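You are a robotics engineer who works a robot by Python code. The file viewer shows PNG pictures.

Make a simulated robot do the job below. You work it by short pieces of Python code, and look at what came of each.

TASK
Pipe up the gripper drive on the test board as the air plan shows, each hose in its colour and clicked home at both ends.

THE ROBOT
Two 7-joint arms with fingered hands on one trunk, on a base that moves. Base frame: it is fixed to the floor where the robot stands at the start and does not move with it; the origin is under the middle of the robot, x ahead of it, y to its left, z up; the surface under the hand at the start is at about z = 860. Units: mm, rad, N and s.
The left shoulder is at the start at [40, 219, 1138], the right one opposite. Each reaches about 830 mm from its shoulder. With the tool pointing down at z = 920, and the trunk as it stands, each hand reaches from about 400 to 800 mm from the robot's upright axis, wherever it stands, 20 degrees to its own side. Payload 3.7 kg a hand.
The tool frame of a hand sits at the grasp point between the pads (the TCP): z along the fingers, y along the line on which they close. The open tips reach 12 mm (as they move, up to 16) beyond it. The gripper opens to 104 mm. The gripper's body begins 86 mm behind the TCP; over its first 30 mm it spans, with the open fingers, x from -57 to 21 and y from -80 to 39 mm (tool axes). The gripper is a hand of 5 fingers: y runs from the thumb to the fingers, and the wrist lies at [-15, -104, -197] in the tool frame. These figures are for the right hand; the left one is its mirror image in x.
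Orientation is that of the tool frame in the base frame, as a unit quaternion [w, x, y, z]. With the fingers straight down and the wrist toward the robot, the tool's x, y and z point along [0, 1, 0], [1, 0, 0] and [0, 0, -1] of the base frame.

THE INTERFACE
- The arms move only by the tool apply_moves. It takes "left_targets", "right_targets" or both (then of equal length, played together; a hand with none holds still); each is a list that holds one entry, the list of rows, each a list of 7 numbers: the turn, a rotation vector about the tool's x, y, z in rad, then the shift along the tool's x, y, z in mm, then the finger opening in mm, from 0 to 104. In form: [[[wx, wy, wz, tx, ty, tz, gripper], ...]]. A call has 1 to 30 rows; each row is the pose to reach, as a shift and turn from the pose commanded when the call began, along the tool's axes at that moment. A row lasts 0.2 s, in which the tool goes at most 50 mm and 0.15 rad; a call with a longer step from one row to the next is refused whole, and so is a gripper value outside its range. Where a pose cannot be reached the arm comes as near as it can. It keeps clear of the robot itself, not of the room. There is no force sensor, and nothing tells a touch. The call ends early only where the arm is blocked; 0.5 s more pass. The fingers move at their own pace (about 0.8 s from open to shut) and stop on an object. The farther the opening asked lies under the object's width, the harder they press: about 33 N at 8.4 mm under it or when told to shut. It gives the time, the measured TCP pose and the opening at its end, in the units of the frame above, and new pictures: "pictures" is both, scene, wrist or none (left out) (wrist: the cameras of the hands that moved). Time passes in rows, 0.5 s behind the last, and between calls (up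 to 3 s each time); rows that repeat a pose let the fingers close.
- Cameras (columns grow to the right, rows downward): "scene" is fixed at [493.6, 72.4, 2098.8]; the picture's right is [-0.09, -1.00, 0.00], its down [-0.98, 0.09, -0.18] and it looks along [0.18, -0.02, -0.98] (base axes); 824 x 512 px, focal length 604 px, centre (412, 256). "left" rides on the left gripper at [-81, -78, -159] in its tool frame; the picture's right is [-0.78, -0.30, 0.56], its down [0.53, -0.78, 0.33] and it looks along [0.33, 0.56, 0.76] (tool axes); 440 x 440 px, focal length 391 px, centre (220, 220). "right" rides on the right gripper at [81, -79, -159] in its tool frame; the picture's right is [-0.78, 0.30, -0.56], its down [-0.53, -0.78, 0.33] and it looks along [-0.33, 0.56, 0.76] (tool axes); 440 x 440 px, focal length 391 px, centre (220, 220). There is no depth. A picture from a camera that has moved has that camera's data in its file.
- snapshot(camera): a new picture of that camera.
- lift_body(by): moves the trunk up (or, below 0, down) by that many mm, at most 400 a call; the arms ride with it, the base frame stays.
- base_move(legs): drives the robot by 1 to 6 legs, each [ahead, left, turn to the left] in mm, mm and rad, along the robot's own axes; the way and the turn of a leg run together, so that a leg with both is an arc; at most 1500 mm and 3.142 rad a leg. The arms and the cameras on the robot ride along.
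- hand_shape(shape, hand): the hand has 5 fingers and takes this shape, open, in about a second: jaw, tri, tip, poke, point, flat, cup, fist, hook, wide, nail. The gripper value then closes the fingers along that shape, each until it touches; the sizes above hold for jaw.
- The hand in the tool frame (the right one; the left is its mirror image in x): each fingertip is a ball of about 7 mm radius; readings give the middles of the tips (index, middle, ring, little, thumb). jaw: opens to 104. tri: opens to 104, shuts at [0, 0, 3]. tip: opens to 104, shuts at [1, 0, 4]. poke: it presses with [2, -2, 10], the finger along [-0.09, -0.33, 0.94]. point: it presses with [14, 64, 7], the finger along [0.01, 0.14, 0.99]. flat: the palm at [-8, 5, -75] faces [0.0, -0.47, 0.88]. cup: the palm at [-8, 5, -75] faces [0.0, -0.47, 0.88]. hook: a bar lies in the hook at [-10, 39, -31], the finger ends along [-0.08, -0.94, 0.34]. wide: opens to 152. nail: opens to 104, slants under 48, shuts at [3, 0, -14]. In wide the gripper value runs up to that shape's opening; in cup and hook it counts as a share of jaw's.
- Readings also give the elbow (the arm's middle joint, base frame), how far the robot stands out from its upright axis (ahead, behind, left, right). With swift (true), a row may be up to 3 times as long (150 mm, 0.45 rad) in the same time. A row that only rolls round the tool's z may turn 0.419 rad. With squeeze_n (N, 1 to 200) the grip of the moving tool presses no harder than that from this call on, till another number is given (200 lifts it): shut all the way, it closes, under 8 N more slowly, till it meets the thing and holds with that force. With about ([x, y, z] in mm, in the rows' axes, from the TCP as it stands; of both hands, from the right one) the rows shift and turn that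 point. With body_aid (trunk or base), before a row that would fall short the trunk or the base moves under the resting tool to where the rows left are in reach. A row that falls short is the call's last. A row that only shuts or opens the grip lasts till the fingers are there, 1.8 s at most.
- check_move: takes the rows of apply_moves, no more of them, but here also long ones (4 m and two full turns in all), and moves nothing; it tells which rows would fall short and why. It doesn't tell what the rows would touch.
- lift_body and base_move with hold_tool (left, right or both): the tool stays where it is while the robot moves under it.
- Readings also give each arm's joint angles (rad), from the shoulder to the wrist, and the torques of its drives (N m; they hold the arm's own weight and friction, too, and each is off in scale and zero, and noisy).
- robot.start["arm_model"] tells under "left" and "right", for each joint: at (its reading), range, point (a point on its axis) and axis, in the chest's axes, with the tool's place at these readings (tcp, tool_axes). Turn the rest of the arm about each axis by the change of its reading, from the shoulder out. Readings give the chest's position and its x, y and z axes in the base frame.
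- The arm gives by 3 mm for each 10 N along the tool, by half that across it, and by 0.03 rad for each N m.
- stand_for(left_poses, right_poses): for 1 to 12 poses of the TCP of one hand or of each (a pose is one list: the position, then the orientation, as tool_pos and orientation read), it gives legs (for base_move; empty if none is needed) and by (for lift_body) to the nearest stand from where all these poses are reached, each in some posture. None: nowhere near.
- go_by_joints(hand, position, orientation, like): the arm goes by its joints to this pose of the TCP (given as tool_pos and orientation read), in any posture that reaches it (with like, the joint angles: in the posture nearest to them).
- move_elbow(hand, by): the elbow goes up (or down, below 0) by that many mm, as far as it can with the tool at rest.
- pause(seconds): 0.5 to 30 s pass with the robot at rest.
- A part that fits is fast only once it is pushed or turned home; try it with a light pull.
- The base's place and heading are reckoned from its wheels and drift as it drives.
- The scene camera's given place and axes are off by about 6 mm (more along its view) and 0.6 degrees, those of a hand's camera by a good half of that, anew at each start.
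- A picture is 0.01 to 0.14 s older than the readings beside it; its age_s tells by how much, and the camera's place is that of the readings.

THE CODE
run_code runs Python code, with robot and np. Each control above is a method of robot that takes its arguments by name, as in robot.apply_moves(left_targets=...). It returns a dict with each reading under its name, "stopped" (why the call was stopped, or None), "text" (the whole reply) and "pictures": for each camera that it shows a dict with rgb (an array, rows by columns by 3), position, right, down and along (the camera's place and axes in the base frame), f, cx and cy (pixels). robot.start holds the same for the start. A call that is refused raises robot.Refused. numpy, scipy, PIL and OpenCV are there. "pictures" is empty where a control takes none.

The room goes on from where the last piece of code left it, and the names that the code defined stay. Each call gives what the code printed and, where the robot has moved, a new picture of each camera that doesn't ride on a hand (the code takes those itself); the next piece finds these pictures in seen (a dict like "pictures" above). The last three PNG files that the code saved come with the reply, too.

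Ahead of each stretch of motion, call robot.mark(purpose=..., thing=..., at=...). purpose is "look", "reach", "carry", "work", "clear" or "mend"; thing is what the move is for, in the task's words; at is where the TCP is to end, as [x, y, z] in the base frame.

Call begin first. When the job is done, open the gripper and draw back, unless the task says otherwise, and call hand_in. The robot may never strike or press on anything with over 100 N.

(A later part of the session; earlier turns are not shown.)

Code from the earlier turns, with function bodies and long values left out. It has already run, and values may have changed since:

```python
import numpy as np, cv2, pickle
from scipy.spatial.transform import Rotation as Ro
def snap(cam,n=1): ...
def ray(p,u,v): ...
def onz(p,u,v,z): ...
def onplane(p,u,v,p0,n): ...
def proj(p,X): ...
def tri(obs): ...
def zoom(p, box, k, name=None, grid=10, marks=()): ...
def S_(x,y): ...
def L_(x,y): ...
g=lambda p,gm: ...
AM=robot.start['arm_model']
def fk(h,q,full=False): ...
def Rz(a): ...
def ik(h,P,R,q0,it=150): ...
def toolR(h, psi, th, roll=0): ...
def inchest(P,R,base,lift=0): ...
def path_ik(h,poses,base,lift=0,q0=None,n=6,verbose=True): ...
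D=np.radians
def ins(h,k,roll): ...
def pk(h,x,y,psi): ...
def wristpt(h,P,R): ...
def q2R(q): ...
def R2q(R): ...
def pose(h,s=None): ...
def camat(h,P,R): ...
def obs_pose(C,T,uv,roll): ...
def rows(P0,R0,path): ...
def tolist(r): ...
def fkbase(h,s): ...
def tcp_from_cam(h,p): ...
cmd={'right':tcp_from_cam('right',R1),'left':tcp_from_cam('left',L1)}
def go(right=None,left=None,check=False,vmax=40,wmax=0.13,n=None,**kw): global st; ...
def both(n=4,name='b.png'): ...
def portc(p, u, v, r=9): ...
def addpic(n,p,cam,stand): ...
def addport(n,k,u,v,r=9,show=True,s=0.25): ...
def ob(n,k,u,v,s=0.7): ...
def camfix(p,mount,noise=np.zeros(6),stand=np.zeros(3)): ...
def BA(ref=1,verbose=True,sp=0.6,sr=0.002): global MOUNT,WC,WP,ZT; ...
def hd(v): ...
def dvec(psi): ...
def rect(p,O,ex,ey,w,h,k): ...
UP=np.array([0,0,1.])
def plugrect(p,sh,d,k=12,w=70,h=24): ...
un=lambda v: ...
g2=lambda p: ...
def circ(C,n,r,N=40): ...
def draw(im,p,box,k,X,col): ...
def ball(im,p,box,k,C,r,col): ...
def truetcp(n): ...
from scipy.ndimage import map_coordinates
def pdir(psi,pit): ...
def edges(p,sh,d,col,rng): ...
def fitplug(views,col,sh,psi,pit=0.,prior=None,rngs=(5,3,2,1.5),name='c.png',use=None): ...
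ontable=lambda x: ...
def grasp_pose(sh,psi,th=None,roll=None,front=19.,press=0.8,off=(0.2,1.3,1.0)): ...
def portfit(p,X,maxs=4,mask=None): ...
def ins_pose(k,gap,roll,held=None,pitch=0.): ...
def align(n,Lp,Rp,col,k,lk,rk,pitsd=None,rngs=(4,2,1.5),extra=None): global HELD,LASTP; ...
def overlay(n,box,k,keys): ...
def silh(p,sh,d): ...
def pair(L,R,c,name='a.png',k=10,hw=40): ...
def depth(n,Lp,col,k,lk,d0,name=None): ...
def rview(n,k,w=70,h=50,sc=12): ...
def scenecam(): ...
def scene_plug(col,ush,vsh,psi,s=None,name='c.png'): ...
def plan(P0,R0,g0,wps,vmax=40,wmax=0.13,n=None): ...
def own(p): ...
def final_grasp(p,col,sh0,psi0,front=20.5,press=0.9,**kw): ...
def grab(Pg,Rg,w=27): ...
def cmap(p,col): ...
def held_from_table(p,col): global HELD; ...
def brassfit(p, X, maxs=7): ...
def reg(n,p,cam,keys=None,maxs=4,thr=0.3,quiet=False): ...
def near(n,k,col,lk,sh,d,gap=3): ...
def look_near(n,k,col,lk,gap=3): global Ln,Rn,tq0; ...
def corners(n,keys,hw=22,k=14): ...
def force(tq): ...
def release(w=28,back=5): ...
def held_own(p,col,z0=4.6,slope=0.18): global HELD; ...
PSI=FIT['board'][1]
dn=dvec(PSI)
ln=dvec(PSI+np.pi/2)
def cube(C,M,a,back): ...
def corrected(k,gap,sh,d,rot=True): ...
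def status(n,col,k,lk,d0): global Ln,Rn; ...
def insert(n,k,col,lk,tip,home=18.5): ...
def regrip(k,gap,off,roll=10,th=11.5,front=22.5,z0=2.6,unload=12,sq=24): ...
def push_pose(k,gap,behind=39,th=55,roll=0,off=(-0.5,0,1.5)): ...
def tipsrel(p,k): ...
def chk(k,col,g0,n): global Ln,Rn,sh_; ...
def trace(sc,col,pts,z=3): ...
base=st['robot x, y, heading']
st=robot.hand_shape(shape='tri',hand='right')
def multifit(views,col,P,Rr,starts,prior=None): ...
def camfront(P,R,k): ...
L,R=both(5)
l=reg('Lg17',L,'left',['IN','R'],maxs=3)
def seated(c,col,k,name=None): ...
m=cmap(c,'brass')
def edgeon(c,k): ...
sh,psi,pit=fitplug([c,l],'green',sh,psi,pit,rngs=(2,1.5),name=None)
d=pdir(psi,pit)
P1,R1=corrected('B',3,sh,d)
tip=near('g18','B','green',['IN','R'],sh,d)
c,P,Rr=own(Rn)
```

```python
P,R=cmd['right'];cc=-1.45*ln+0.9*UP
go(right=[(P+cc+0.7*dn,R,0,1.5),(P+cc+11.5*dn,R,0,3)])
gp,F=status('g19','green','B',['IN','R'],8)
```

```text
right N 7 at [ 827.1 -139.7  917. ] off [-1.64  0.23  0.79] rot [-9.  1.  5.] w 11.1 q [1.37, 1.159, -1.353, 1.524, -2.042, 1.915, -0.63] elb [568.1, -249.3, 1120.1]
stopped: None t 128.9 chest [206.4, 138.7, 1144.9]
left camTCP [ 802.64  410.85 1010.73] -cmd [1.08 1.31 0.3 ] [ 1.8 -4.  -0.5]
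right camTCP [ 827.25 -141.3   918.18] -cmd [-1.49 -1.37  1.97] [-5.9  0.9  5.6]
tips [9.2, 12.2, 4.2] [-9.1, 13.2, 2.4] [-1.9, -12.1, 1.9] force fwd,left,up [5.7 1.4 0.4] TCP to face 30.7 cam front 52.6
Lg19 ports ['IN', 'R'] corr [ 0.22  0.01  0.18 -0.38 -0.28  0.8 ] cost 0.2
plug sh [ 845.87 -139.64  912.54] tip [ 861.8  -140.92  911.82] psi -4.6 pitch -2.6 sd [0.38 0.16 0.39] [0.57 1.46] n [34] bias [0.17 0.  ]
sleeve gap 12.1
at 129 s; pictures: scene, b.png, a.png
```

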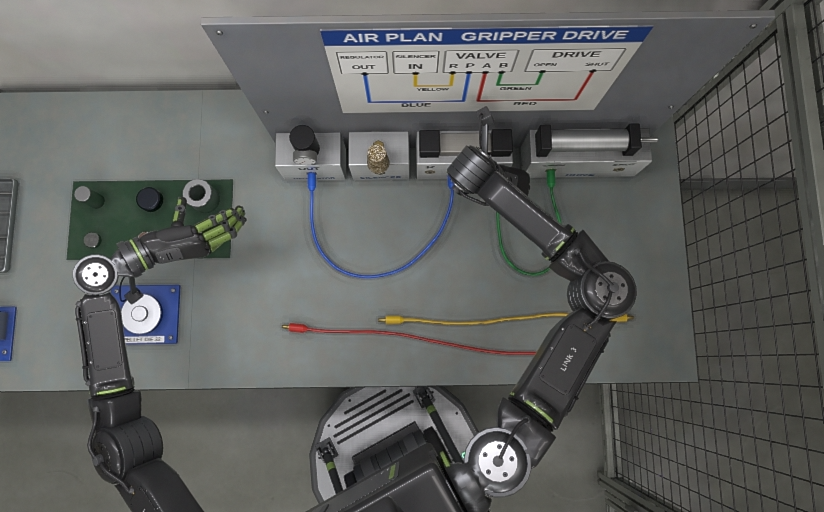

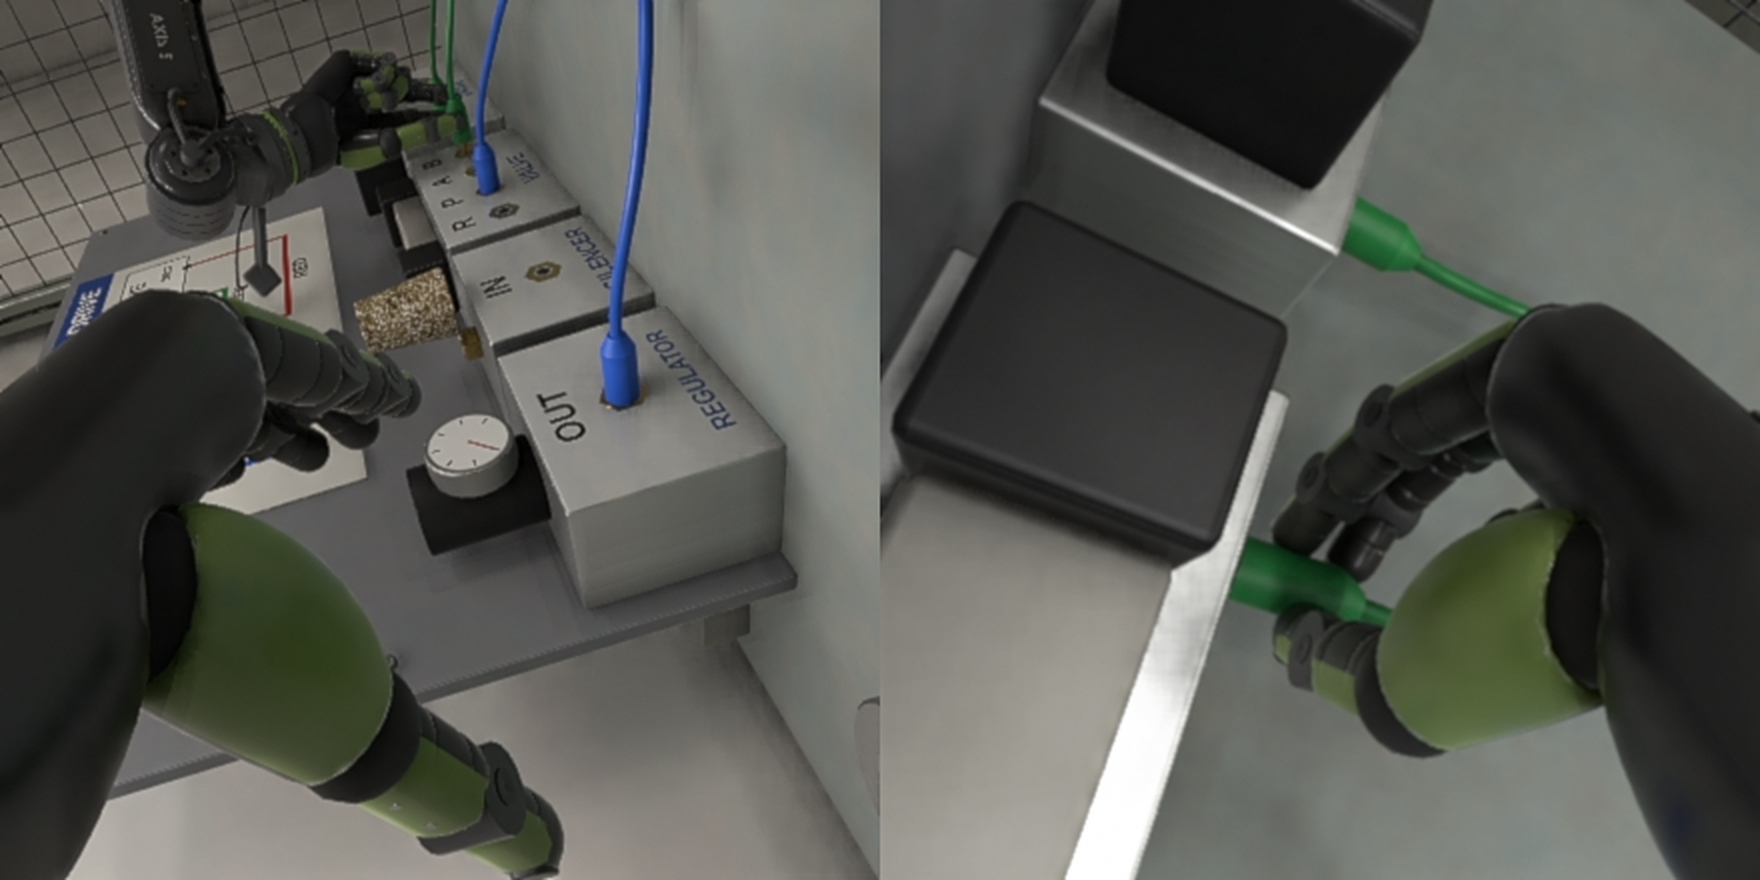

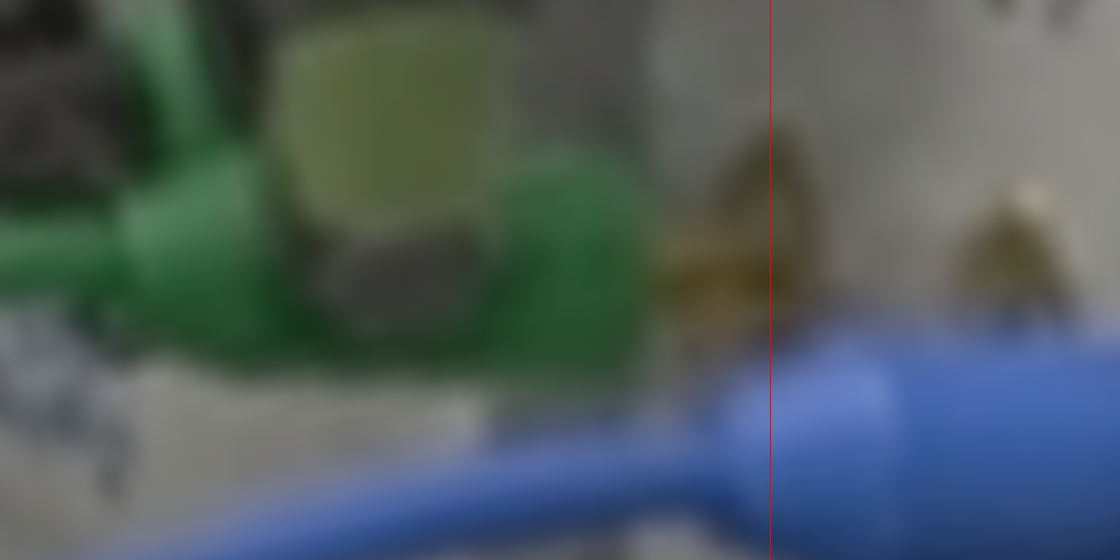

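```python
P,R=cmd['right'];W=Ro.from_rotvec(-ln*D(3)).as_matrix();piv=WP['B']
P2=piv+W@(P-piv);R2=W@R;print(P2-P,camfront(P2+17*dn,R2,'B'))
go(right=[(P2+2*dn,R2,0,1.5),(P2+17*dn+0.3*UP,R2,0,3)],squeeze_n=20,wmax=0.04)
gp,F=status('g20','green','B',['IN','R'],2)
```

```text
[-0.19  0.02 -1.53] 60.47211246950919
right N 9 at [ 838.4 -141.6  918.1] off [-7.1  -0.32  3.13] rot [-6. 14. -3.] w 8.8 q [1.368, 1.145, -1.354, 1.496, -2.077, 1.88, -0.627] elb [572.4, -245.0, 1118.2]
stopped: None t 131.0 chest [204.4, 139.2, 1144.7]
left camTCP [ 800.61  410.65 1011.28] -cmd [-0.94  1.11  0.85] [ 0.6 -4.6 -1.4]
right camTCP [ 838.9  -142.79  917.85] -cmd [-6.6  -1.51  2.88] [-8.4 10.3 -3.1]
tips [8.2, 10.4, 3.6] [-9.1, 13.2, 2.4] [-6.4, -12.0, 2.3] force fwd,left,up [18.5  2.4 -2.9] TCP to face 19.1 cam front 56.1
Lg20 ports ['IN', 'R'] corr [ 0.7   0.22  0.12 -0.07 -0.44  2.16] cost 1.0
plug sh [ 851.96 -140.13  912.43] tip [ 867.91 -141.42  912.34] psi -4.6 pitch -0.3 sd [0.51 0.16 0.35] [0.57 1.05] n [36] bias [-0.03  0.  ]
sleeve gap 6.0
at 131 s; pictures: scene, b.png, a.png
```

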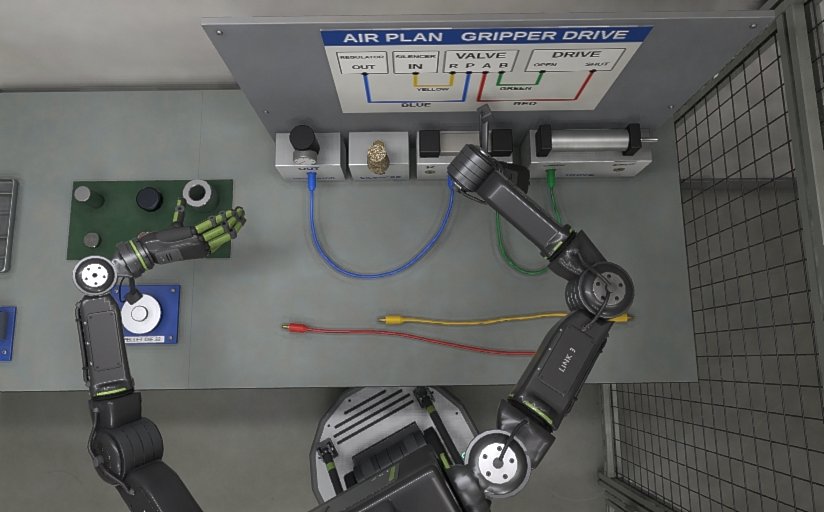

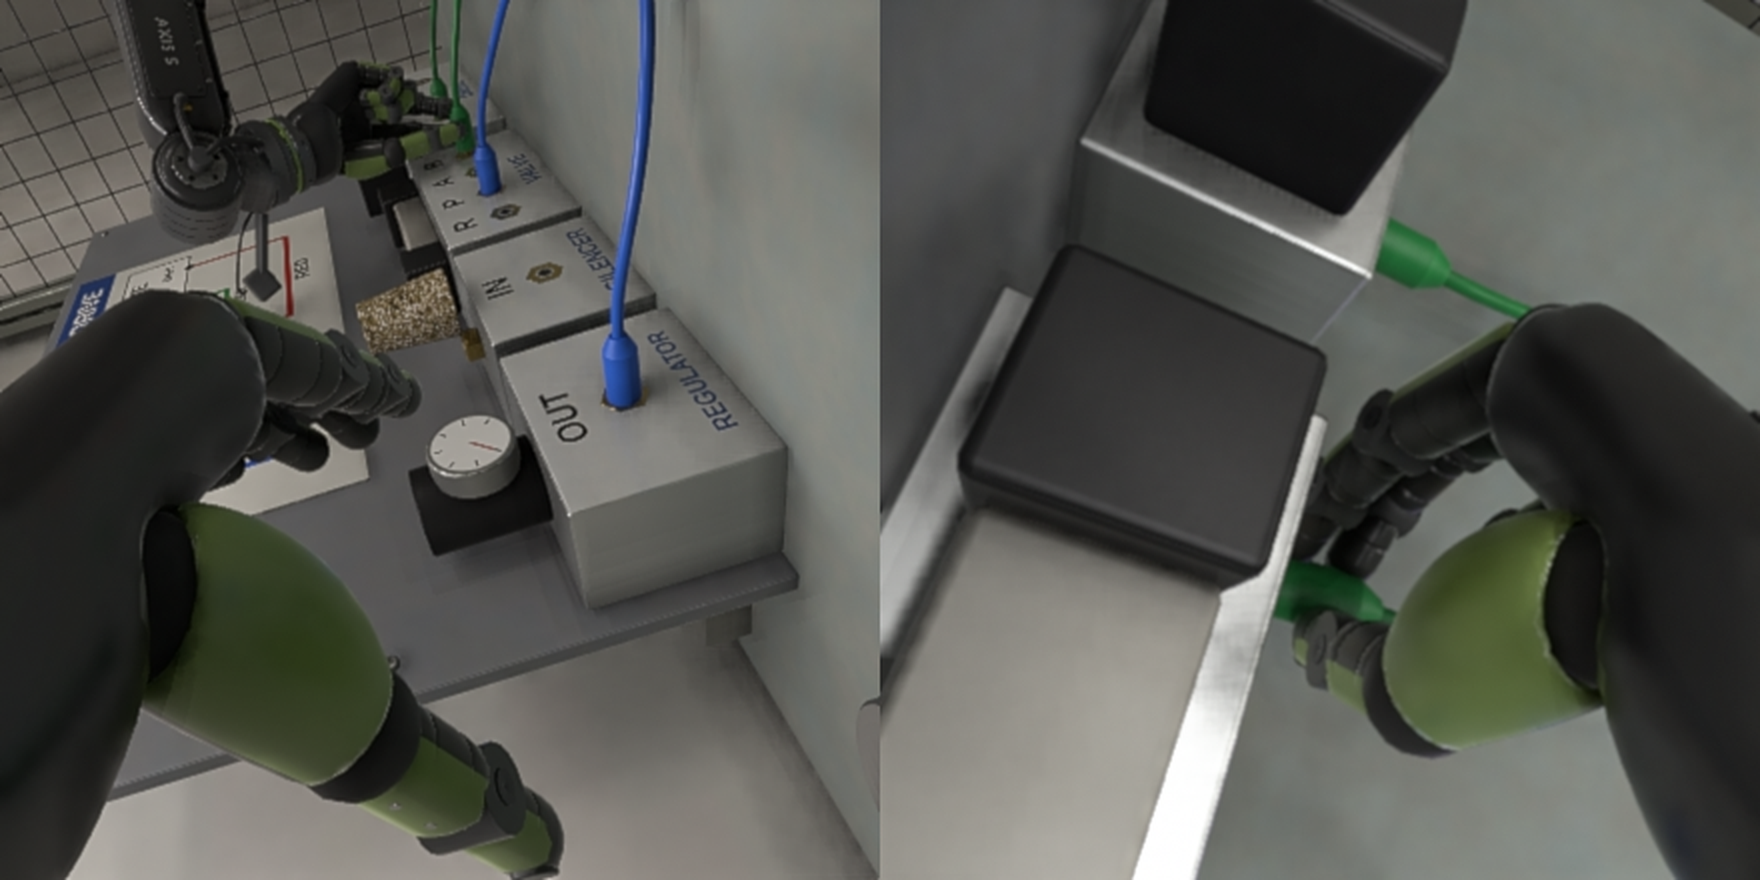

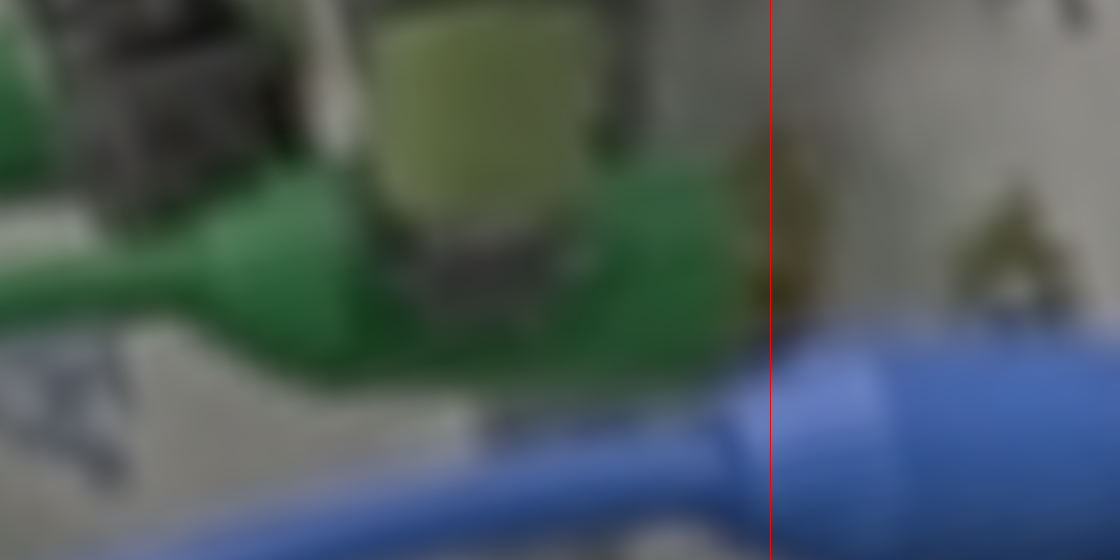

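```python
print(AM['right']['range'])
def push_pose2(k,gap,behind=42,th=55,roll=0,yaw=-10,off=(-0.5,0.3,1.2),up=-1.5):
    R=toolR('right',PSI+D(yaw),D(th),D(roll));return WP[k]-(gap+behind)*dn+up*UP-R@np.array([0.5,0,3.3])-np.array(off),R
for yaw,roll in ((0,0),(-10,0),(-10,10),(0,10)):
    Pp,Rp=push_pose2('B',6,yaw=yaw,roll=roll);print(yaw,roll)
    path_ik('right',[(Pp,Rp)],base,6,st['right_joint angles'])
    go(right=[(Pp,Rp,24)],check=True)
```

```text
[[-1.15192, 2.96706], [-0.40143, 2.56563], [-2.56563, 2.56563], [0.03491, 2.51327], [-2.86234, 2.86234], [-2.00713, 2.00713], [-3.00197, 3.00197]]
0 0
right [ 808. -137.  911.] err 0 0.00 q [ 1.48  1.26 -1.95  2.08 -2.74  1.82  0.2 ] elb [ 551. -272. 1126.] wr [ 646.  -19. 1012.]
8 every row is in reach
right fingertips at the last pose, as now bent (base frame): [[814.0, -147.0, 916.0], [803.0, -150.0, 903.0], [739.0, -127.0, 929.0], [729.0, -125.0, 921.0], [805.0, -125.0, 905.0]]
-10 0
right [ 808. -136.  911.] err 0 0.00 q [ 1.64  1.12 -2.12  1.98 -2.52  1.91  0.39] elb [ 581. -239. 1144.] wr [ 669.    8. 1012.]
8 every row is in reach
right fingertips at the last pose, as now bent (base frame): [[812.0, -148.0, 916.0], [801.0, -149.0, 903.0], [742.0, -115.0, 929.0], [732.0, -111.0, 921.0], [807.0, -125.0, 905.0]]
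-10 10
right [ 808. -137.  911.] err 0 0.00 q [ 1.53  1.23 -1.94  2.03 -2.55  1.82  0.4 ] elb [ 559. -265. 1132.] wr [ 665.  -11. 1028.]
8 every row is in reach
right fingertips at the last pose, as now bent (base frame): [[812.0, -148.0, 914.0], [801.0, -147.0, 900.0], [741.0, -118.0, 929.0], [732.0, -113.0, 922.0], [808.0, -124.0, 907.0]]
0 10
right [ 808. -137.  911.] err 0 0.00 q [ 1.34  1.35 -1.73  2.11 -2.71  1.71  0.22] elb [ 529. -292. 1120.] wr [ 645.  -38. 1028.]
8 every row is in reach
right fingertips at the last pose, as now bent (base frame): [[814.0, -148.0, 914.0], [803.0, -149.0, 900.0], [739.0, -131.0, 929.0], [729.0, -127.0, 922.0], [805.0, -125.0, 907.0]]
at 131 s; pictures: scene
```

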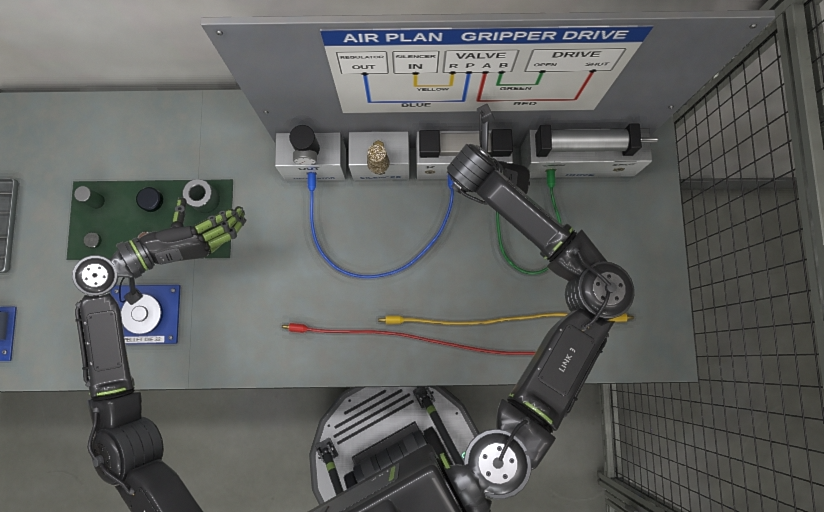

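```python
P,R=cmd['right'];Pp,Rp=push_pose2('B',6.5,yaw=-10,roll=5,up=-0.5)
robot.mark(purpose="work",thing="green hose plug into B, push from the tail",at=[float(v) for v in Pp+6*dn])
go(right=[(P-9*dn+0.8*UP,R,0,5),(P-11*dn+0.8*UP,R,26,None,1.3),(Pp,Rp,22)],wmax=0.12)
L,R=both();print(st['right_fingertips'])
def tipsrel(p,k):
    c,P,Rr=own(p);T=np.array(st['right_fingertips'])[[0,1,4]]@Rr.T+P-WP[k]
    print('tips (gap,left,up)',np.c_[-T@dn,T@ln,T[:,2]].round(1).tolist());return c,P,Rr
def inport(n,p,col,k,keys,g0,name='c.png'):
    r=reg(n,p,'right',keys,maxs=6,thr=0.35)
    sh,psi,pit=fitplug([r],col,WP[k]-g0*dn,PSI,0.,prior=lambda x:[((x[:3]-WP[k])@ln)/.4,(x[2]-WP[k][2])/.4,x[4]/.08],rngs=(6,3,2,1.5),name=name)
    v=sh-WP[k];print('GAP %.1f left %.1f up %.1f yaw %.1f pitch %.1f'%(-v@dn,v@ln,v[2],np.degrees(psi-PSI),np.degrees(pit)));return -v@dn
tipsrel(R,'B');gp=inport('Rg21',R,'green','B',['A','SHUT'],6)
```

```text
right N 12 at [ 806.2 -135.3  912.9] off [-0.99  1.08  1.33] rot [-3. -1.  2.] w 22.1 q [1.154, 1.206, -1.499, 2.019, -2.702, 1.969, 0.225] elb [556.7, -262.8, 1092.7]
stopped: None t 134.0 chest [208.2, 138.2, 1144.6]
left camTCP [ 803.84  409.36 1011.6 ] -cmd [ 2.28 -0.18  1.17] [ 0.8 -3.6 -1.3]
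right camTCP [ 806.47 -137.05  912.51] -cmd [-0.72 -0.67  0.93] [-3.8 -1.9  5.7]
[[8.0, 17.9, 3.3], [-8.6, 17.6, 3.6], [-24.2, -7.1, -55.8], [-35.6, -8.1, -62.1], [-0.3, -19.1, 3.5]]
tips (gap,left,up) [[47.7, -18.9, 4.1], [56.6, -15.9, -9.7], [45.9, 18.8, 0.3]]
  Rg21 A [111.52 382.22] q 0.03 shift [ 2.71 -0.83] 
  Rg21 SHUT [197.25  40.32] q 0.03 shift [0.23 1.75] 
Rg21 ports ['A', 'SHUT'] corr [ 0.07  1.13  1.69 -0.52 -0.97 -2.23] cost 3.6
plug sh [ 853.65 -140.04  911.76] tip [ 869.59 -141.26  912.37] psi -4.4 pitch 2.2 sd [0.38 0.22 0.39] [1.17 2.51] n [46] bias [0.1 0. ]
GAP 4.3 left 0.2 up -0.0 yaw 0.2 pitch 2.2
at 134 s; pictures: scene, b.png, c.png
```

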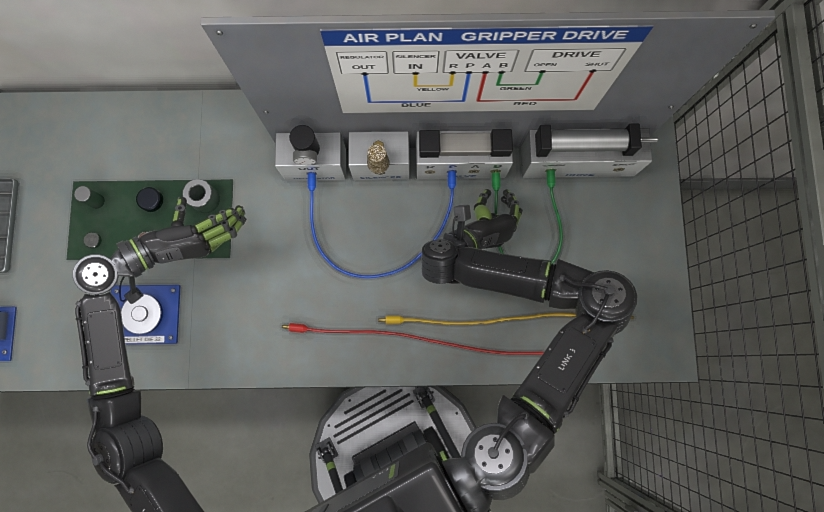

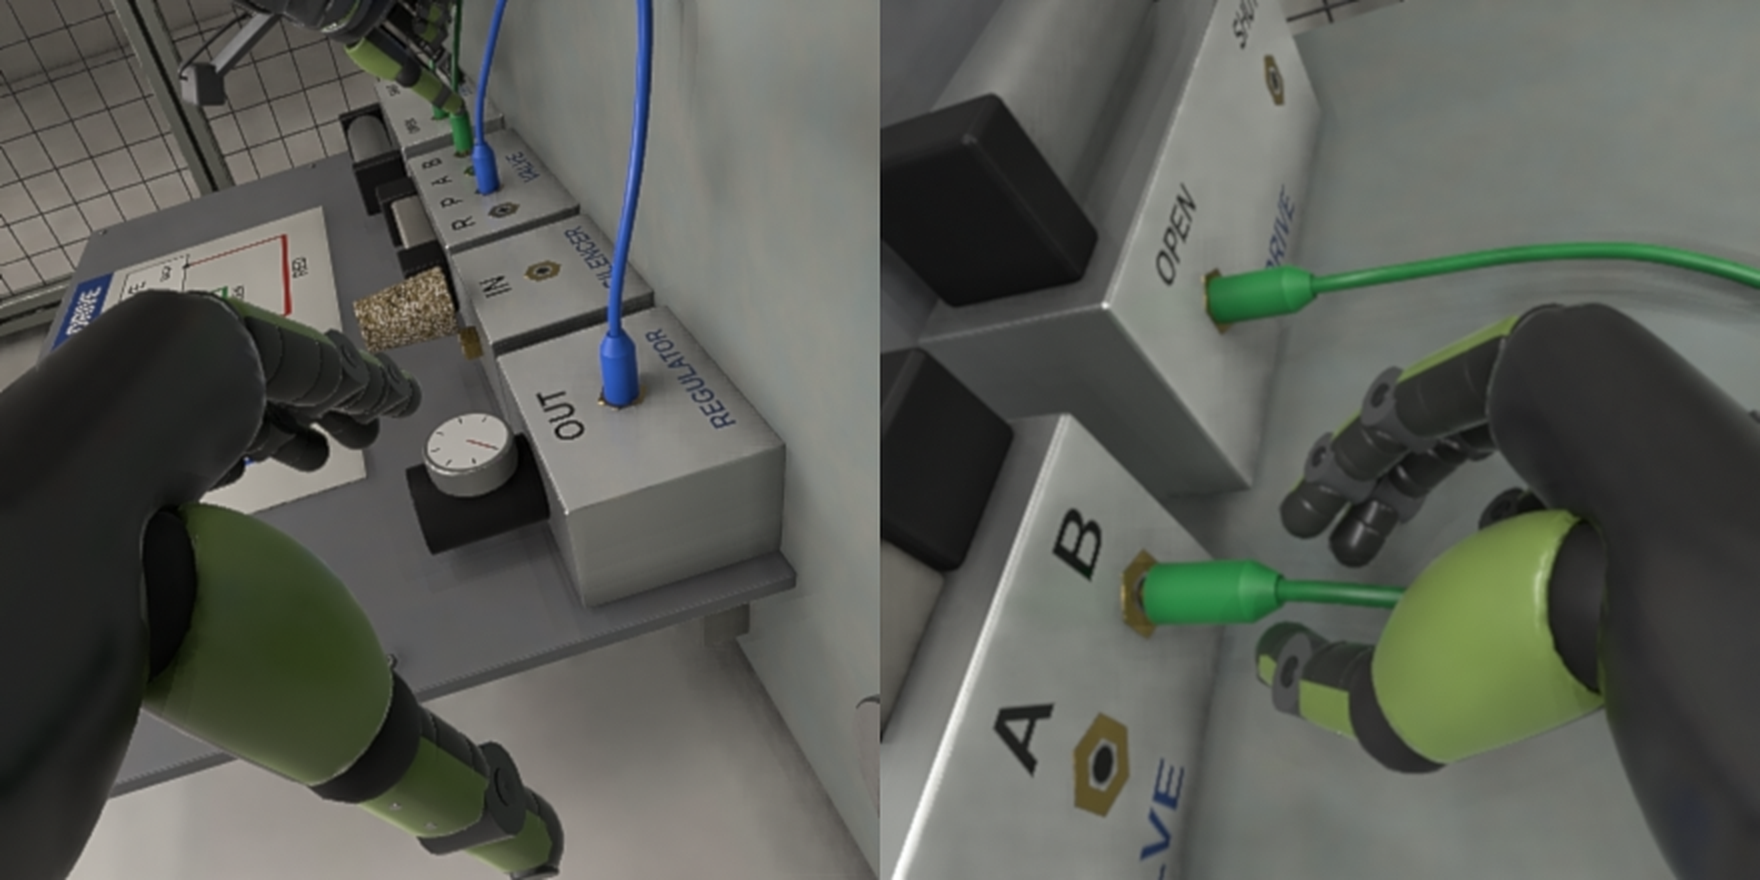

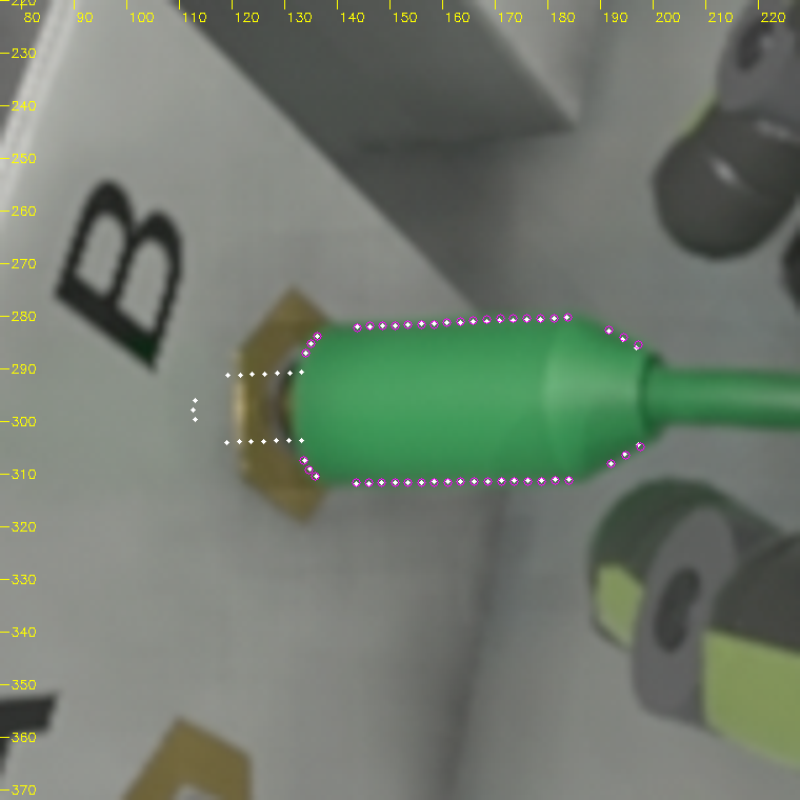

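```python
Pt,Rt=truetcp('Rg21');T=np.array(st['right_fingertips'])[[0,1,4]]@Rt.T+Pt-WP['B'];print(np.c_[-T@dn,T@ln,T[:,2]].round(1).tolist())
P,R=cmd['right'];P1=P+1*dn-1.0*ln-2*UP
go(right=[(P1,R,14,2)])
go(right=[(P1,R,0)],n=2,squeeze_n=20)
tq0=np.array(st['right_joint torques'])
def chk(n,k,col,keys,g0):
    global Ln,Rn
    Ln,Rn=both();F=force(tq0);print(st['right_fingertips'][0],st['right_fingertips'][1],st['right_fingertips'][4],'F',F.round(1))
    tipsrel(Rn,k);return inport(n,Rn,col,k,keys,g0),F
chk('Rg22','B','green',['A','SHUT'],4.3)
```

```text
[[47.6, -18.9, 5.7], [56.4, -15.9, -8.1], [45.7, 18.8, 1.9]]
right N 3 at [ 806.9 -136.8  911.6] off [-1.21  0.66  2.03] rot [1. 1. 4.] w 15.4 q [1.222, 1.213, -1.569, 2.023, -2.676, 1.958, 0.237] elb [551.0, -266.0, 1094.5]
stopped: None t 135.6 chest [209.0, 139.3, 1140.4]
right N 2 at [ 807.3 -136.6  910.7] off [-0.81  0.86  1.13] rot [-2. -0.  5.] w 5.3 q [1.223, 1.213, -1.569, 2.023, -2.676, 1.958, 0.237] elb [551.0, -266.0, 1094.5]
stopped: None t 137.1 chest [208.5, 139.1, 1140.0]
left camTCP [ 803.87  409.7  1011.52] -cmd [2.32 0.15 1.09] [ 0.7 -3.6 -1. ]
right camTCP [ 808.23 -136.9   912.7 ] -cmd [0.13 0.56 3.12] [-1.5 -1.6  7. ]
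[8.0, 4.9, 2.0] [-11.9, 6.3, 2.1] [0.0, -6.3, 1.7] F [0. 0. 0.]
tips (gap,left,up) [[45.1, -6.5, 4.9], [56.3, -4.6, -11.6], [47.9, 5.9, -0.5]]
  Rg22 A [112.6  382.42] q 0.02 shift [ 0.39 -0.11] 
  Rg22 SHUT [198.91  38.15] q 0.04 shift [-0.09  0.79] 
Rg22 ports ['A', 'SHUT'] corr [-0.19  0.34  0.54 -0.54 -0.1  -0.6 ] cost 0.4
plug sh [ 853.31 -140.5   911.9 ] tip [ 869.28 -141.45  911.56] psi -3.4 pitch -1.2 sd [0.38 0.24 0.42] [1.16 2.39] n [47] bias [ 0.02 -0.28]
GAP 4.6 left -0.3 up 0.1 yaw 1.2 pitch -1.2
at 137 s; pictures: scene, b.png, c.png
```

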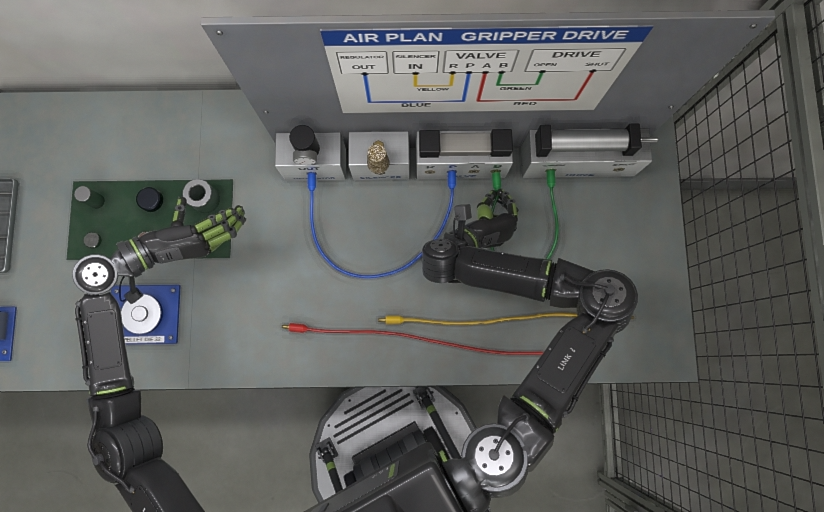

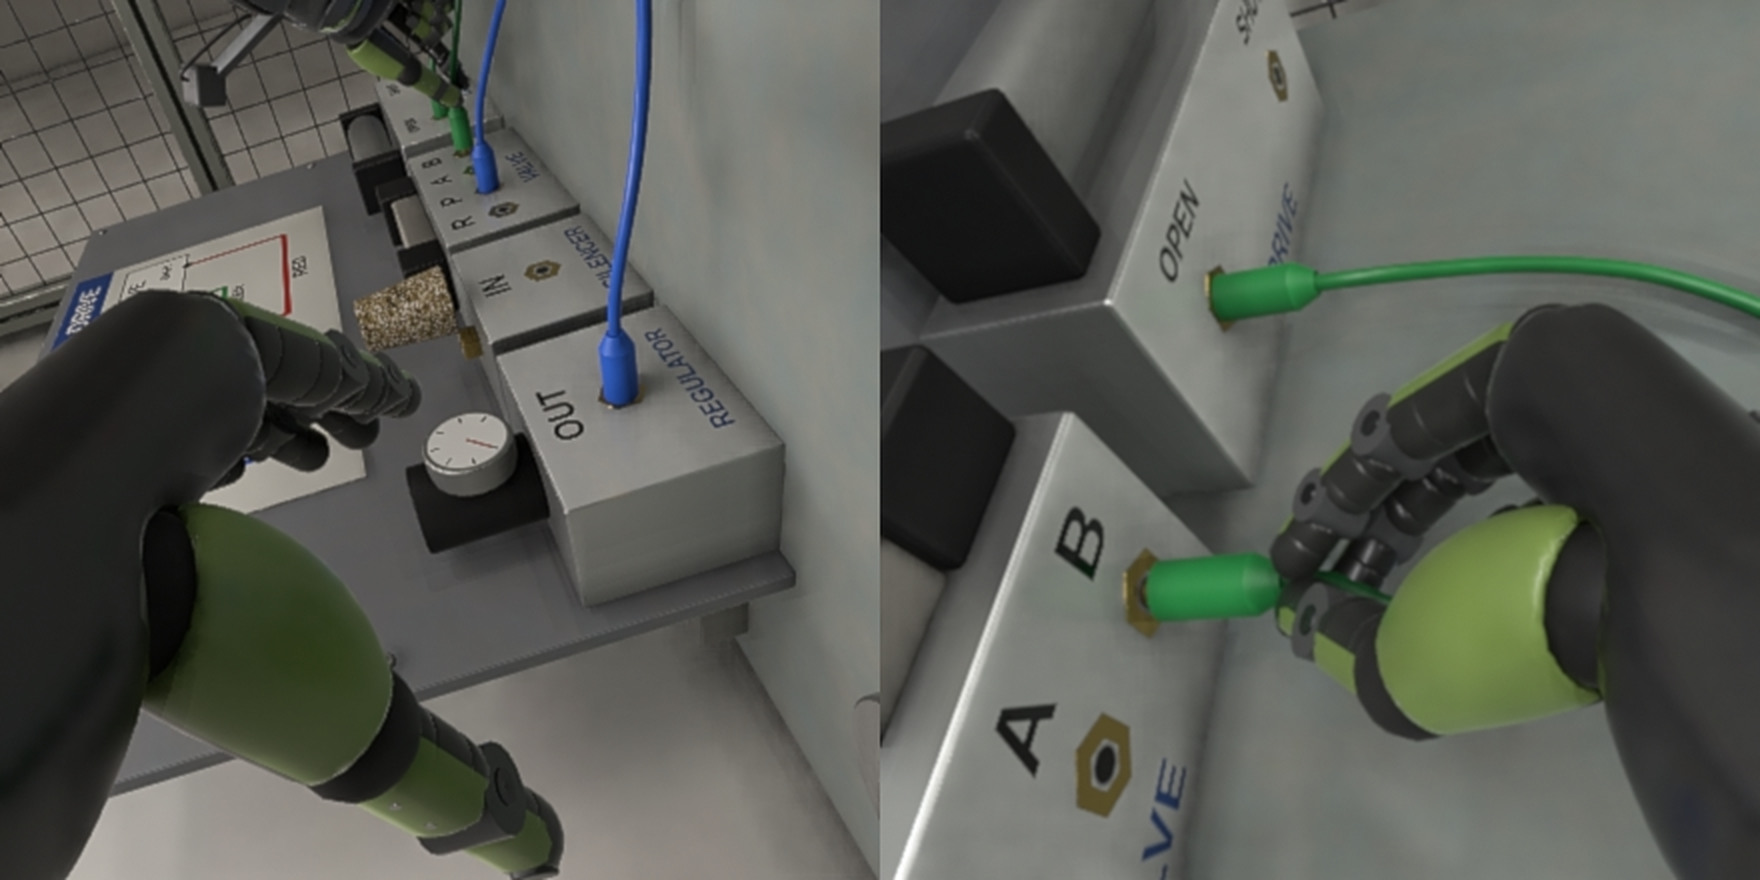

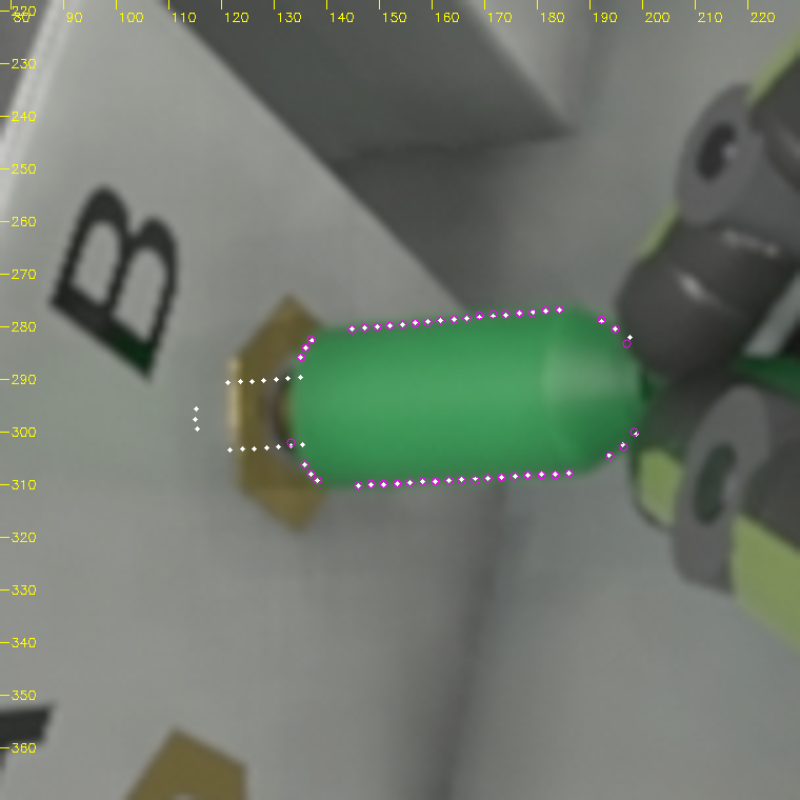

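```python
P,R=cmd['right']
go(right=[(P+5*dn-0.3*UP,R,0,2.5),(P+22*dn+4*UP+0.5*ln,R,0,2.5)],squeeze_n=25)
chk('Rg23','B','green',['A','SHUT'],1)
```

```text
right N 11 at [ 818.1 -137.5  915.3] off [-11.98   1.23   1.73] rot [-6. 14.  3.] w 4.0 q [1.237, 1.192, -1.559, 1.96, -2.663, 1.934, 0.19] elb [558.6, -258.8, 1102.1]
stopped: None t 139.6 chest [203.0, 140.1, 1140.1]
left camTCP [ 801.01  410.96 1012.54] -cmd [-0.54  1.42  2.11] [ 0.7 -6.6  0.2]
right camTCP [ 818.34 -138.71  915.99] -cmd [-11.73   0.03   2.42] [-8.3 12.1  4. ]
[7.9, 5.6, 1.8] [-9.0, 5.9, 1.9] [-0.3, -7.0, 2.0] F [24.8 -0.1  1.2]
tips (gap,left,up) [[34.9, -7.6, 8.8], [44.3, -5.2, -5.0], [37.2, 6.0, 3.0]]
  Rg23 A [134.86 384.15] q 0.03 shift [ 2.41 -2.95] 
  Rg23 SHUT [210.66  39.54] q 0.02 shift [ 0.37 -0.61] 
Rg23 ports ['A', 'SHUT'] corr [ 0.53  1.37  0.65  1.16 -0.8  -1.2 ] cost 2.2
plug sh [ 858.04 -140.76  911.85] tip [ 873.99 -141.82  911.22] psi -3.8 pitch -2.3 sd [0.45 0.22 0.38] [2.18 4.58] n [39] bias [-0.02  0.  ]
GAP -0.1 left -0.1 up 0.1 yaw 0.8 pitch -2.3
at 140 s; pictures: scene, b.png, c.png
```

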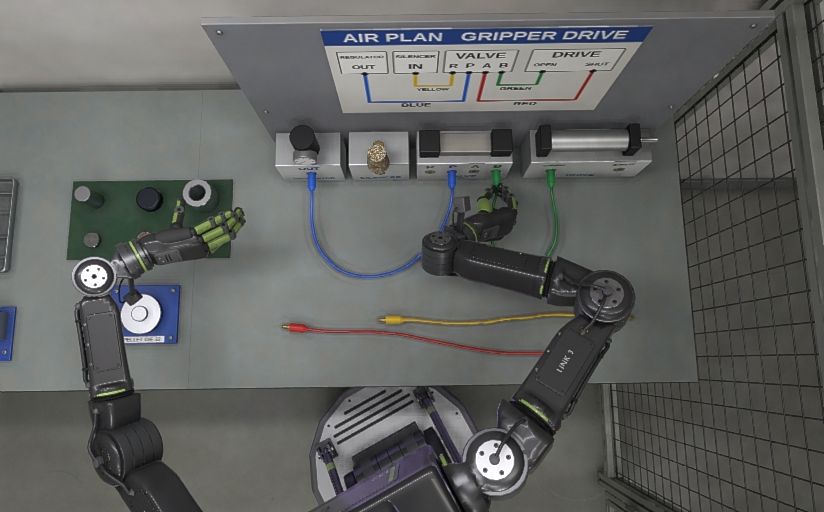

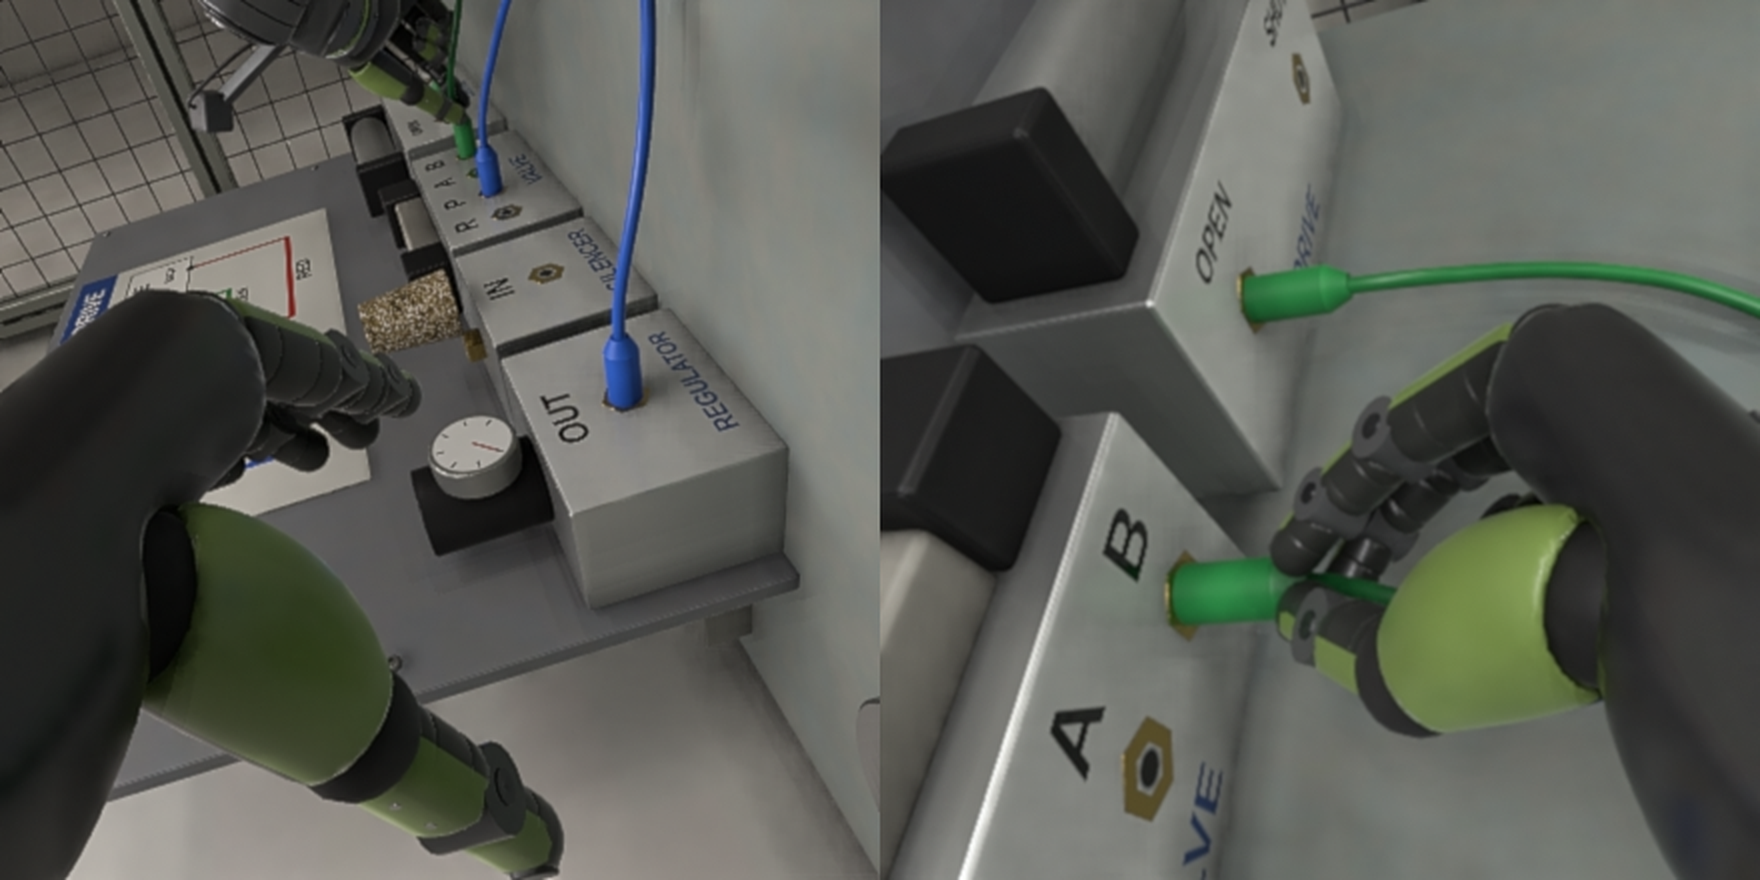

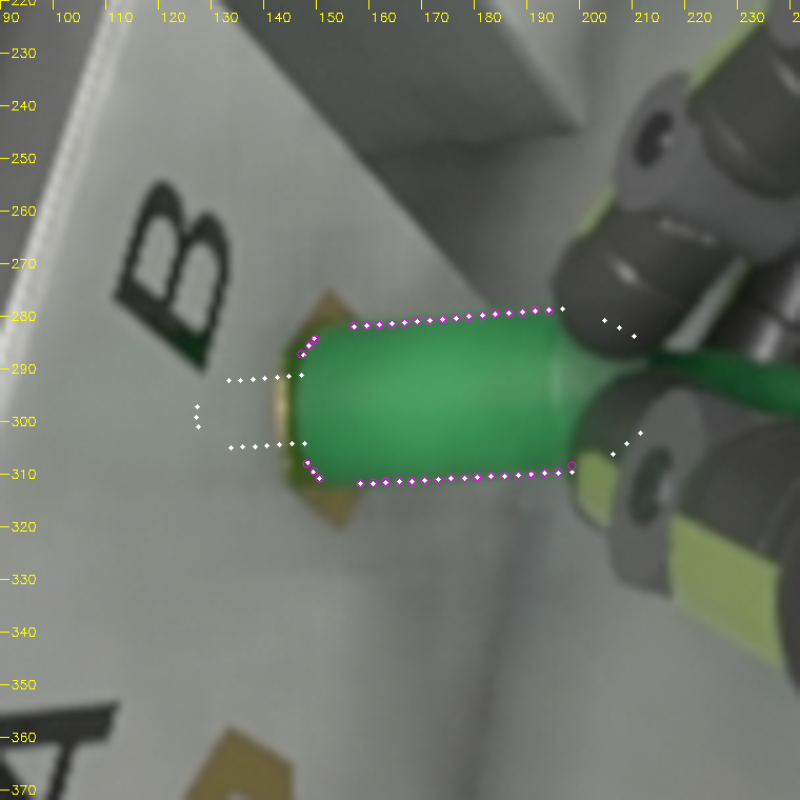

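```python
P,R=cmd['right']
robot.mark(purpose="work",thing="green hose plug in B, light pull",at=[float(v) for v in P-22*dn-3*UP])
go(right=[(P-14*dn-2*UP,R,0,6),(P-22*dn-3*UP,R,0,3)])
chk('Rg24','B','green',['A','SHUT'],0)
sc=scenecam()
```

```text
right N 7 at [ 807.6 -136.4  910.9] off [-0.55  0.56  0.33] rot [-3. -0.  7.] w 0.5 q [1.216, 1.211, -1.56, 2.021, -2.679, 1.958, 0.234] elb [551.7, -262.5, 1098.7]
stopped: None t 141.5 chest [208.0, 139.3, 1139.4]
left camTCP [ 803.74  411.76 1010.32] -cmd [ 2.18  2.22 -0.1 ] [ 1.7 -4.7 -0.5]
right camTCP [ 808.97 -138.48  913.29] -cmd [ 0.82 -1.51  2.72] [-3.  -2.7  6.4]
[8.1, 4.5, 2.4] [-8.8, 6.0, 3.8] [1.7, -7.5, 2.0] F [-3.6  0.3 -0.3]
tips (gap,left,up) [[44.1, -6.8, 5.2], [52.5, -5.6, -9.6], [45.9, 6.1, 1.2]]
  Rg24 A [115.25 383.13] q 0.02 shift [ 1.67 -3.14] 
  Rg24 SHUT [200.29  38.01] q 0.03 shift [ 0.38 -1.12] 
Rg24 ports ['A', 'SHUT'] corr [ 0.37  1.27  0.24  1.22 -0.46 -0.21] cost 1.4
plug sh [ 858.08 -140.7   911.86] tip [ 874.05 -141.58  912.04] psi -3.2 pitch 0.7 sd [0.38 0.21 0.38] [1.18 2.47] n [46] bias [0.06 0.  ]
GAP -0.1 left -0.1 up 0.1 yaw 1.4 pitch 0.7
at 141 s; pictures: scene, b.png, c.png
```

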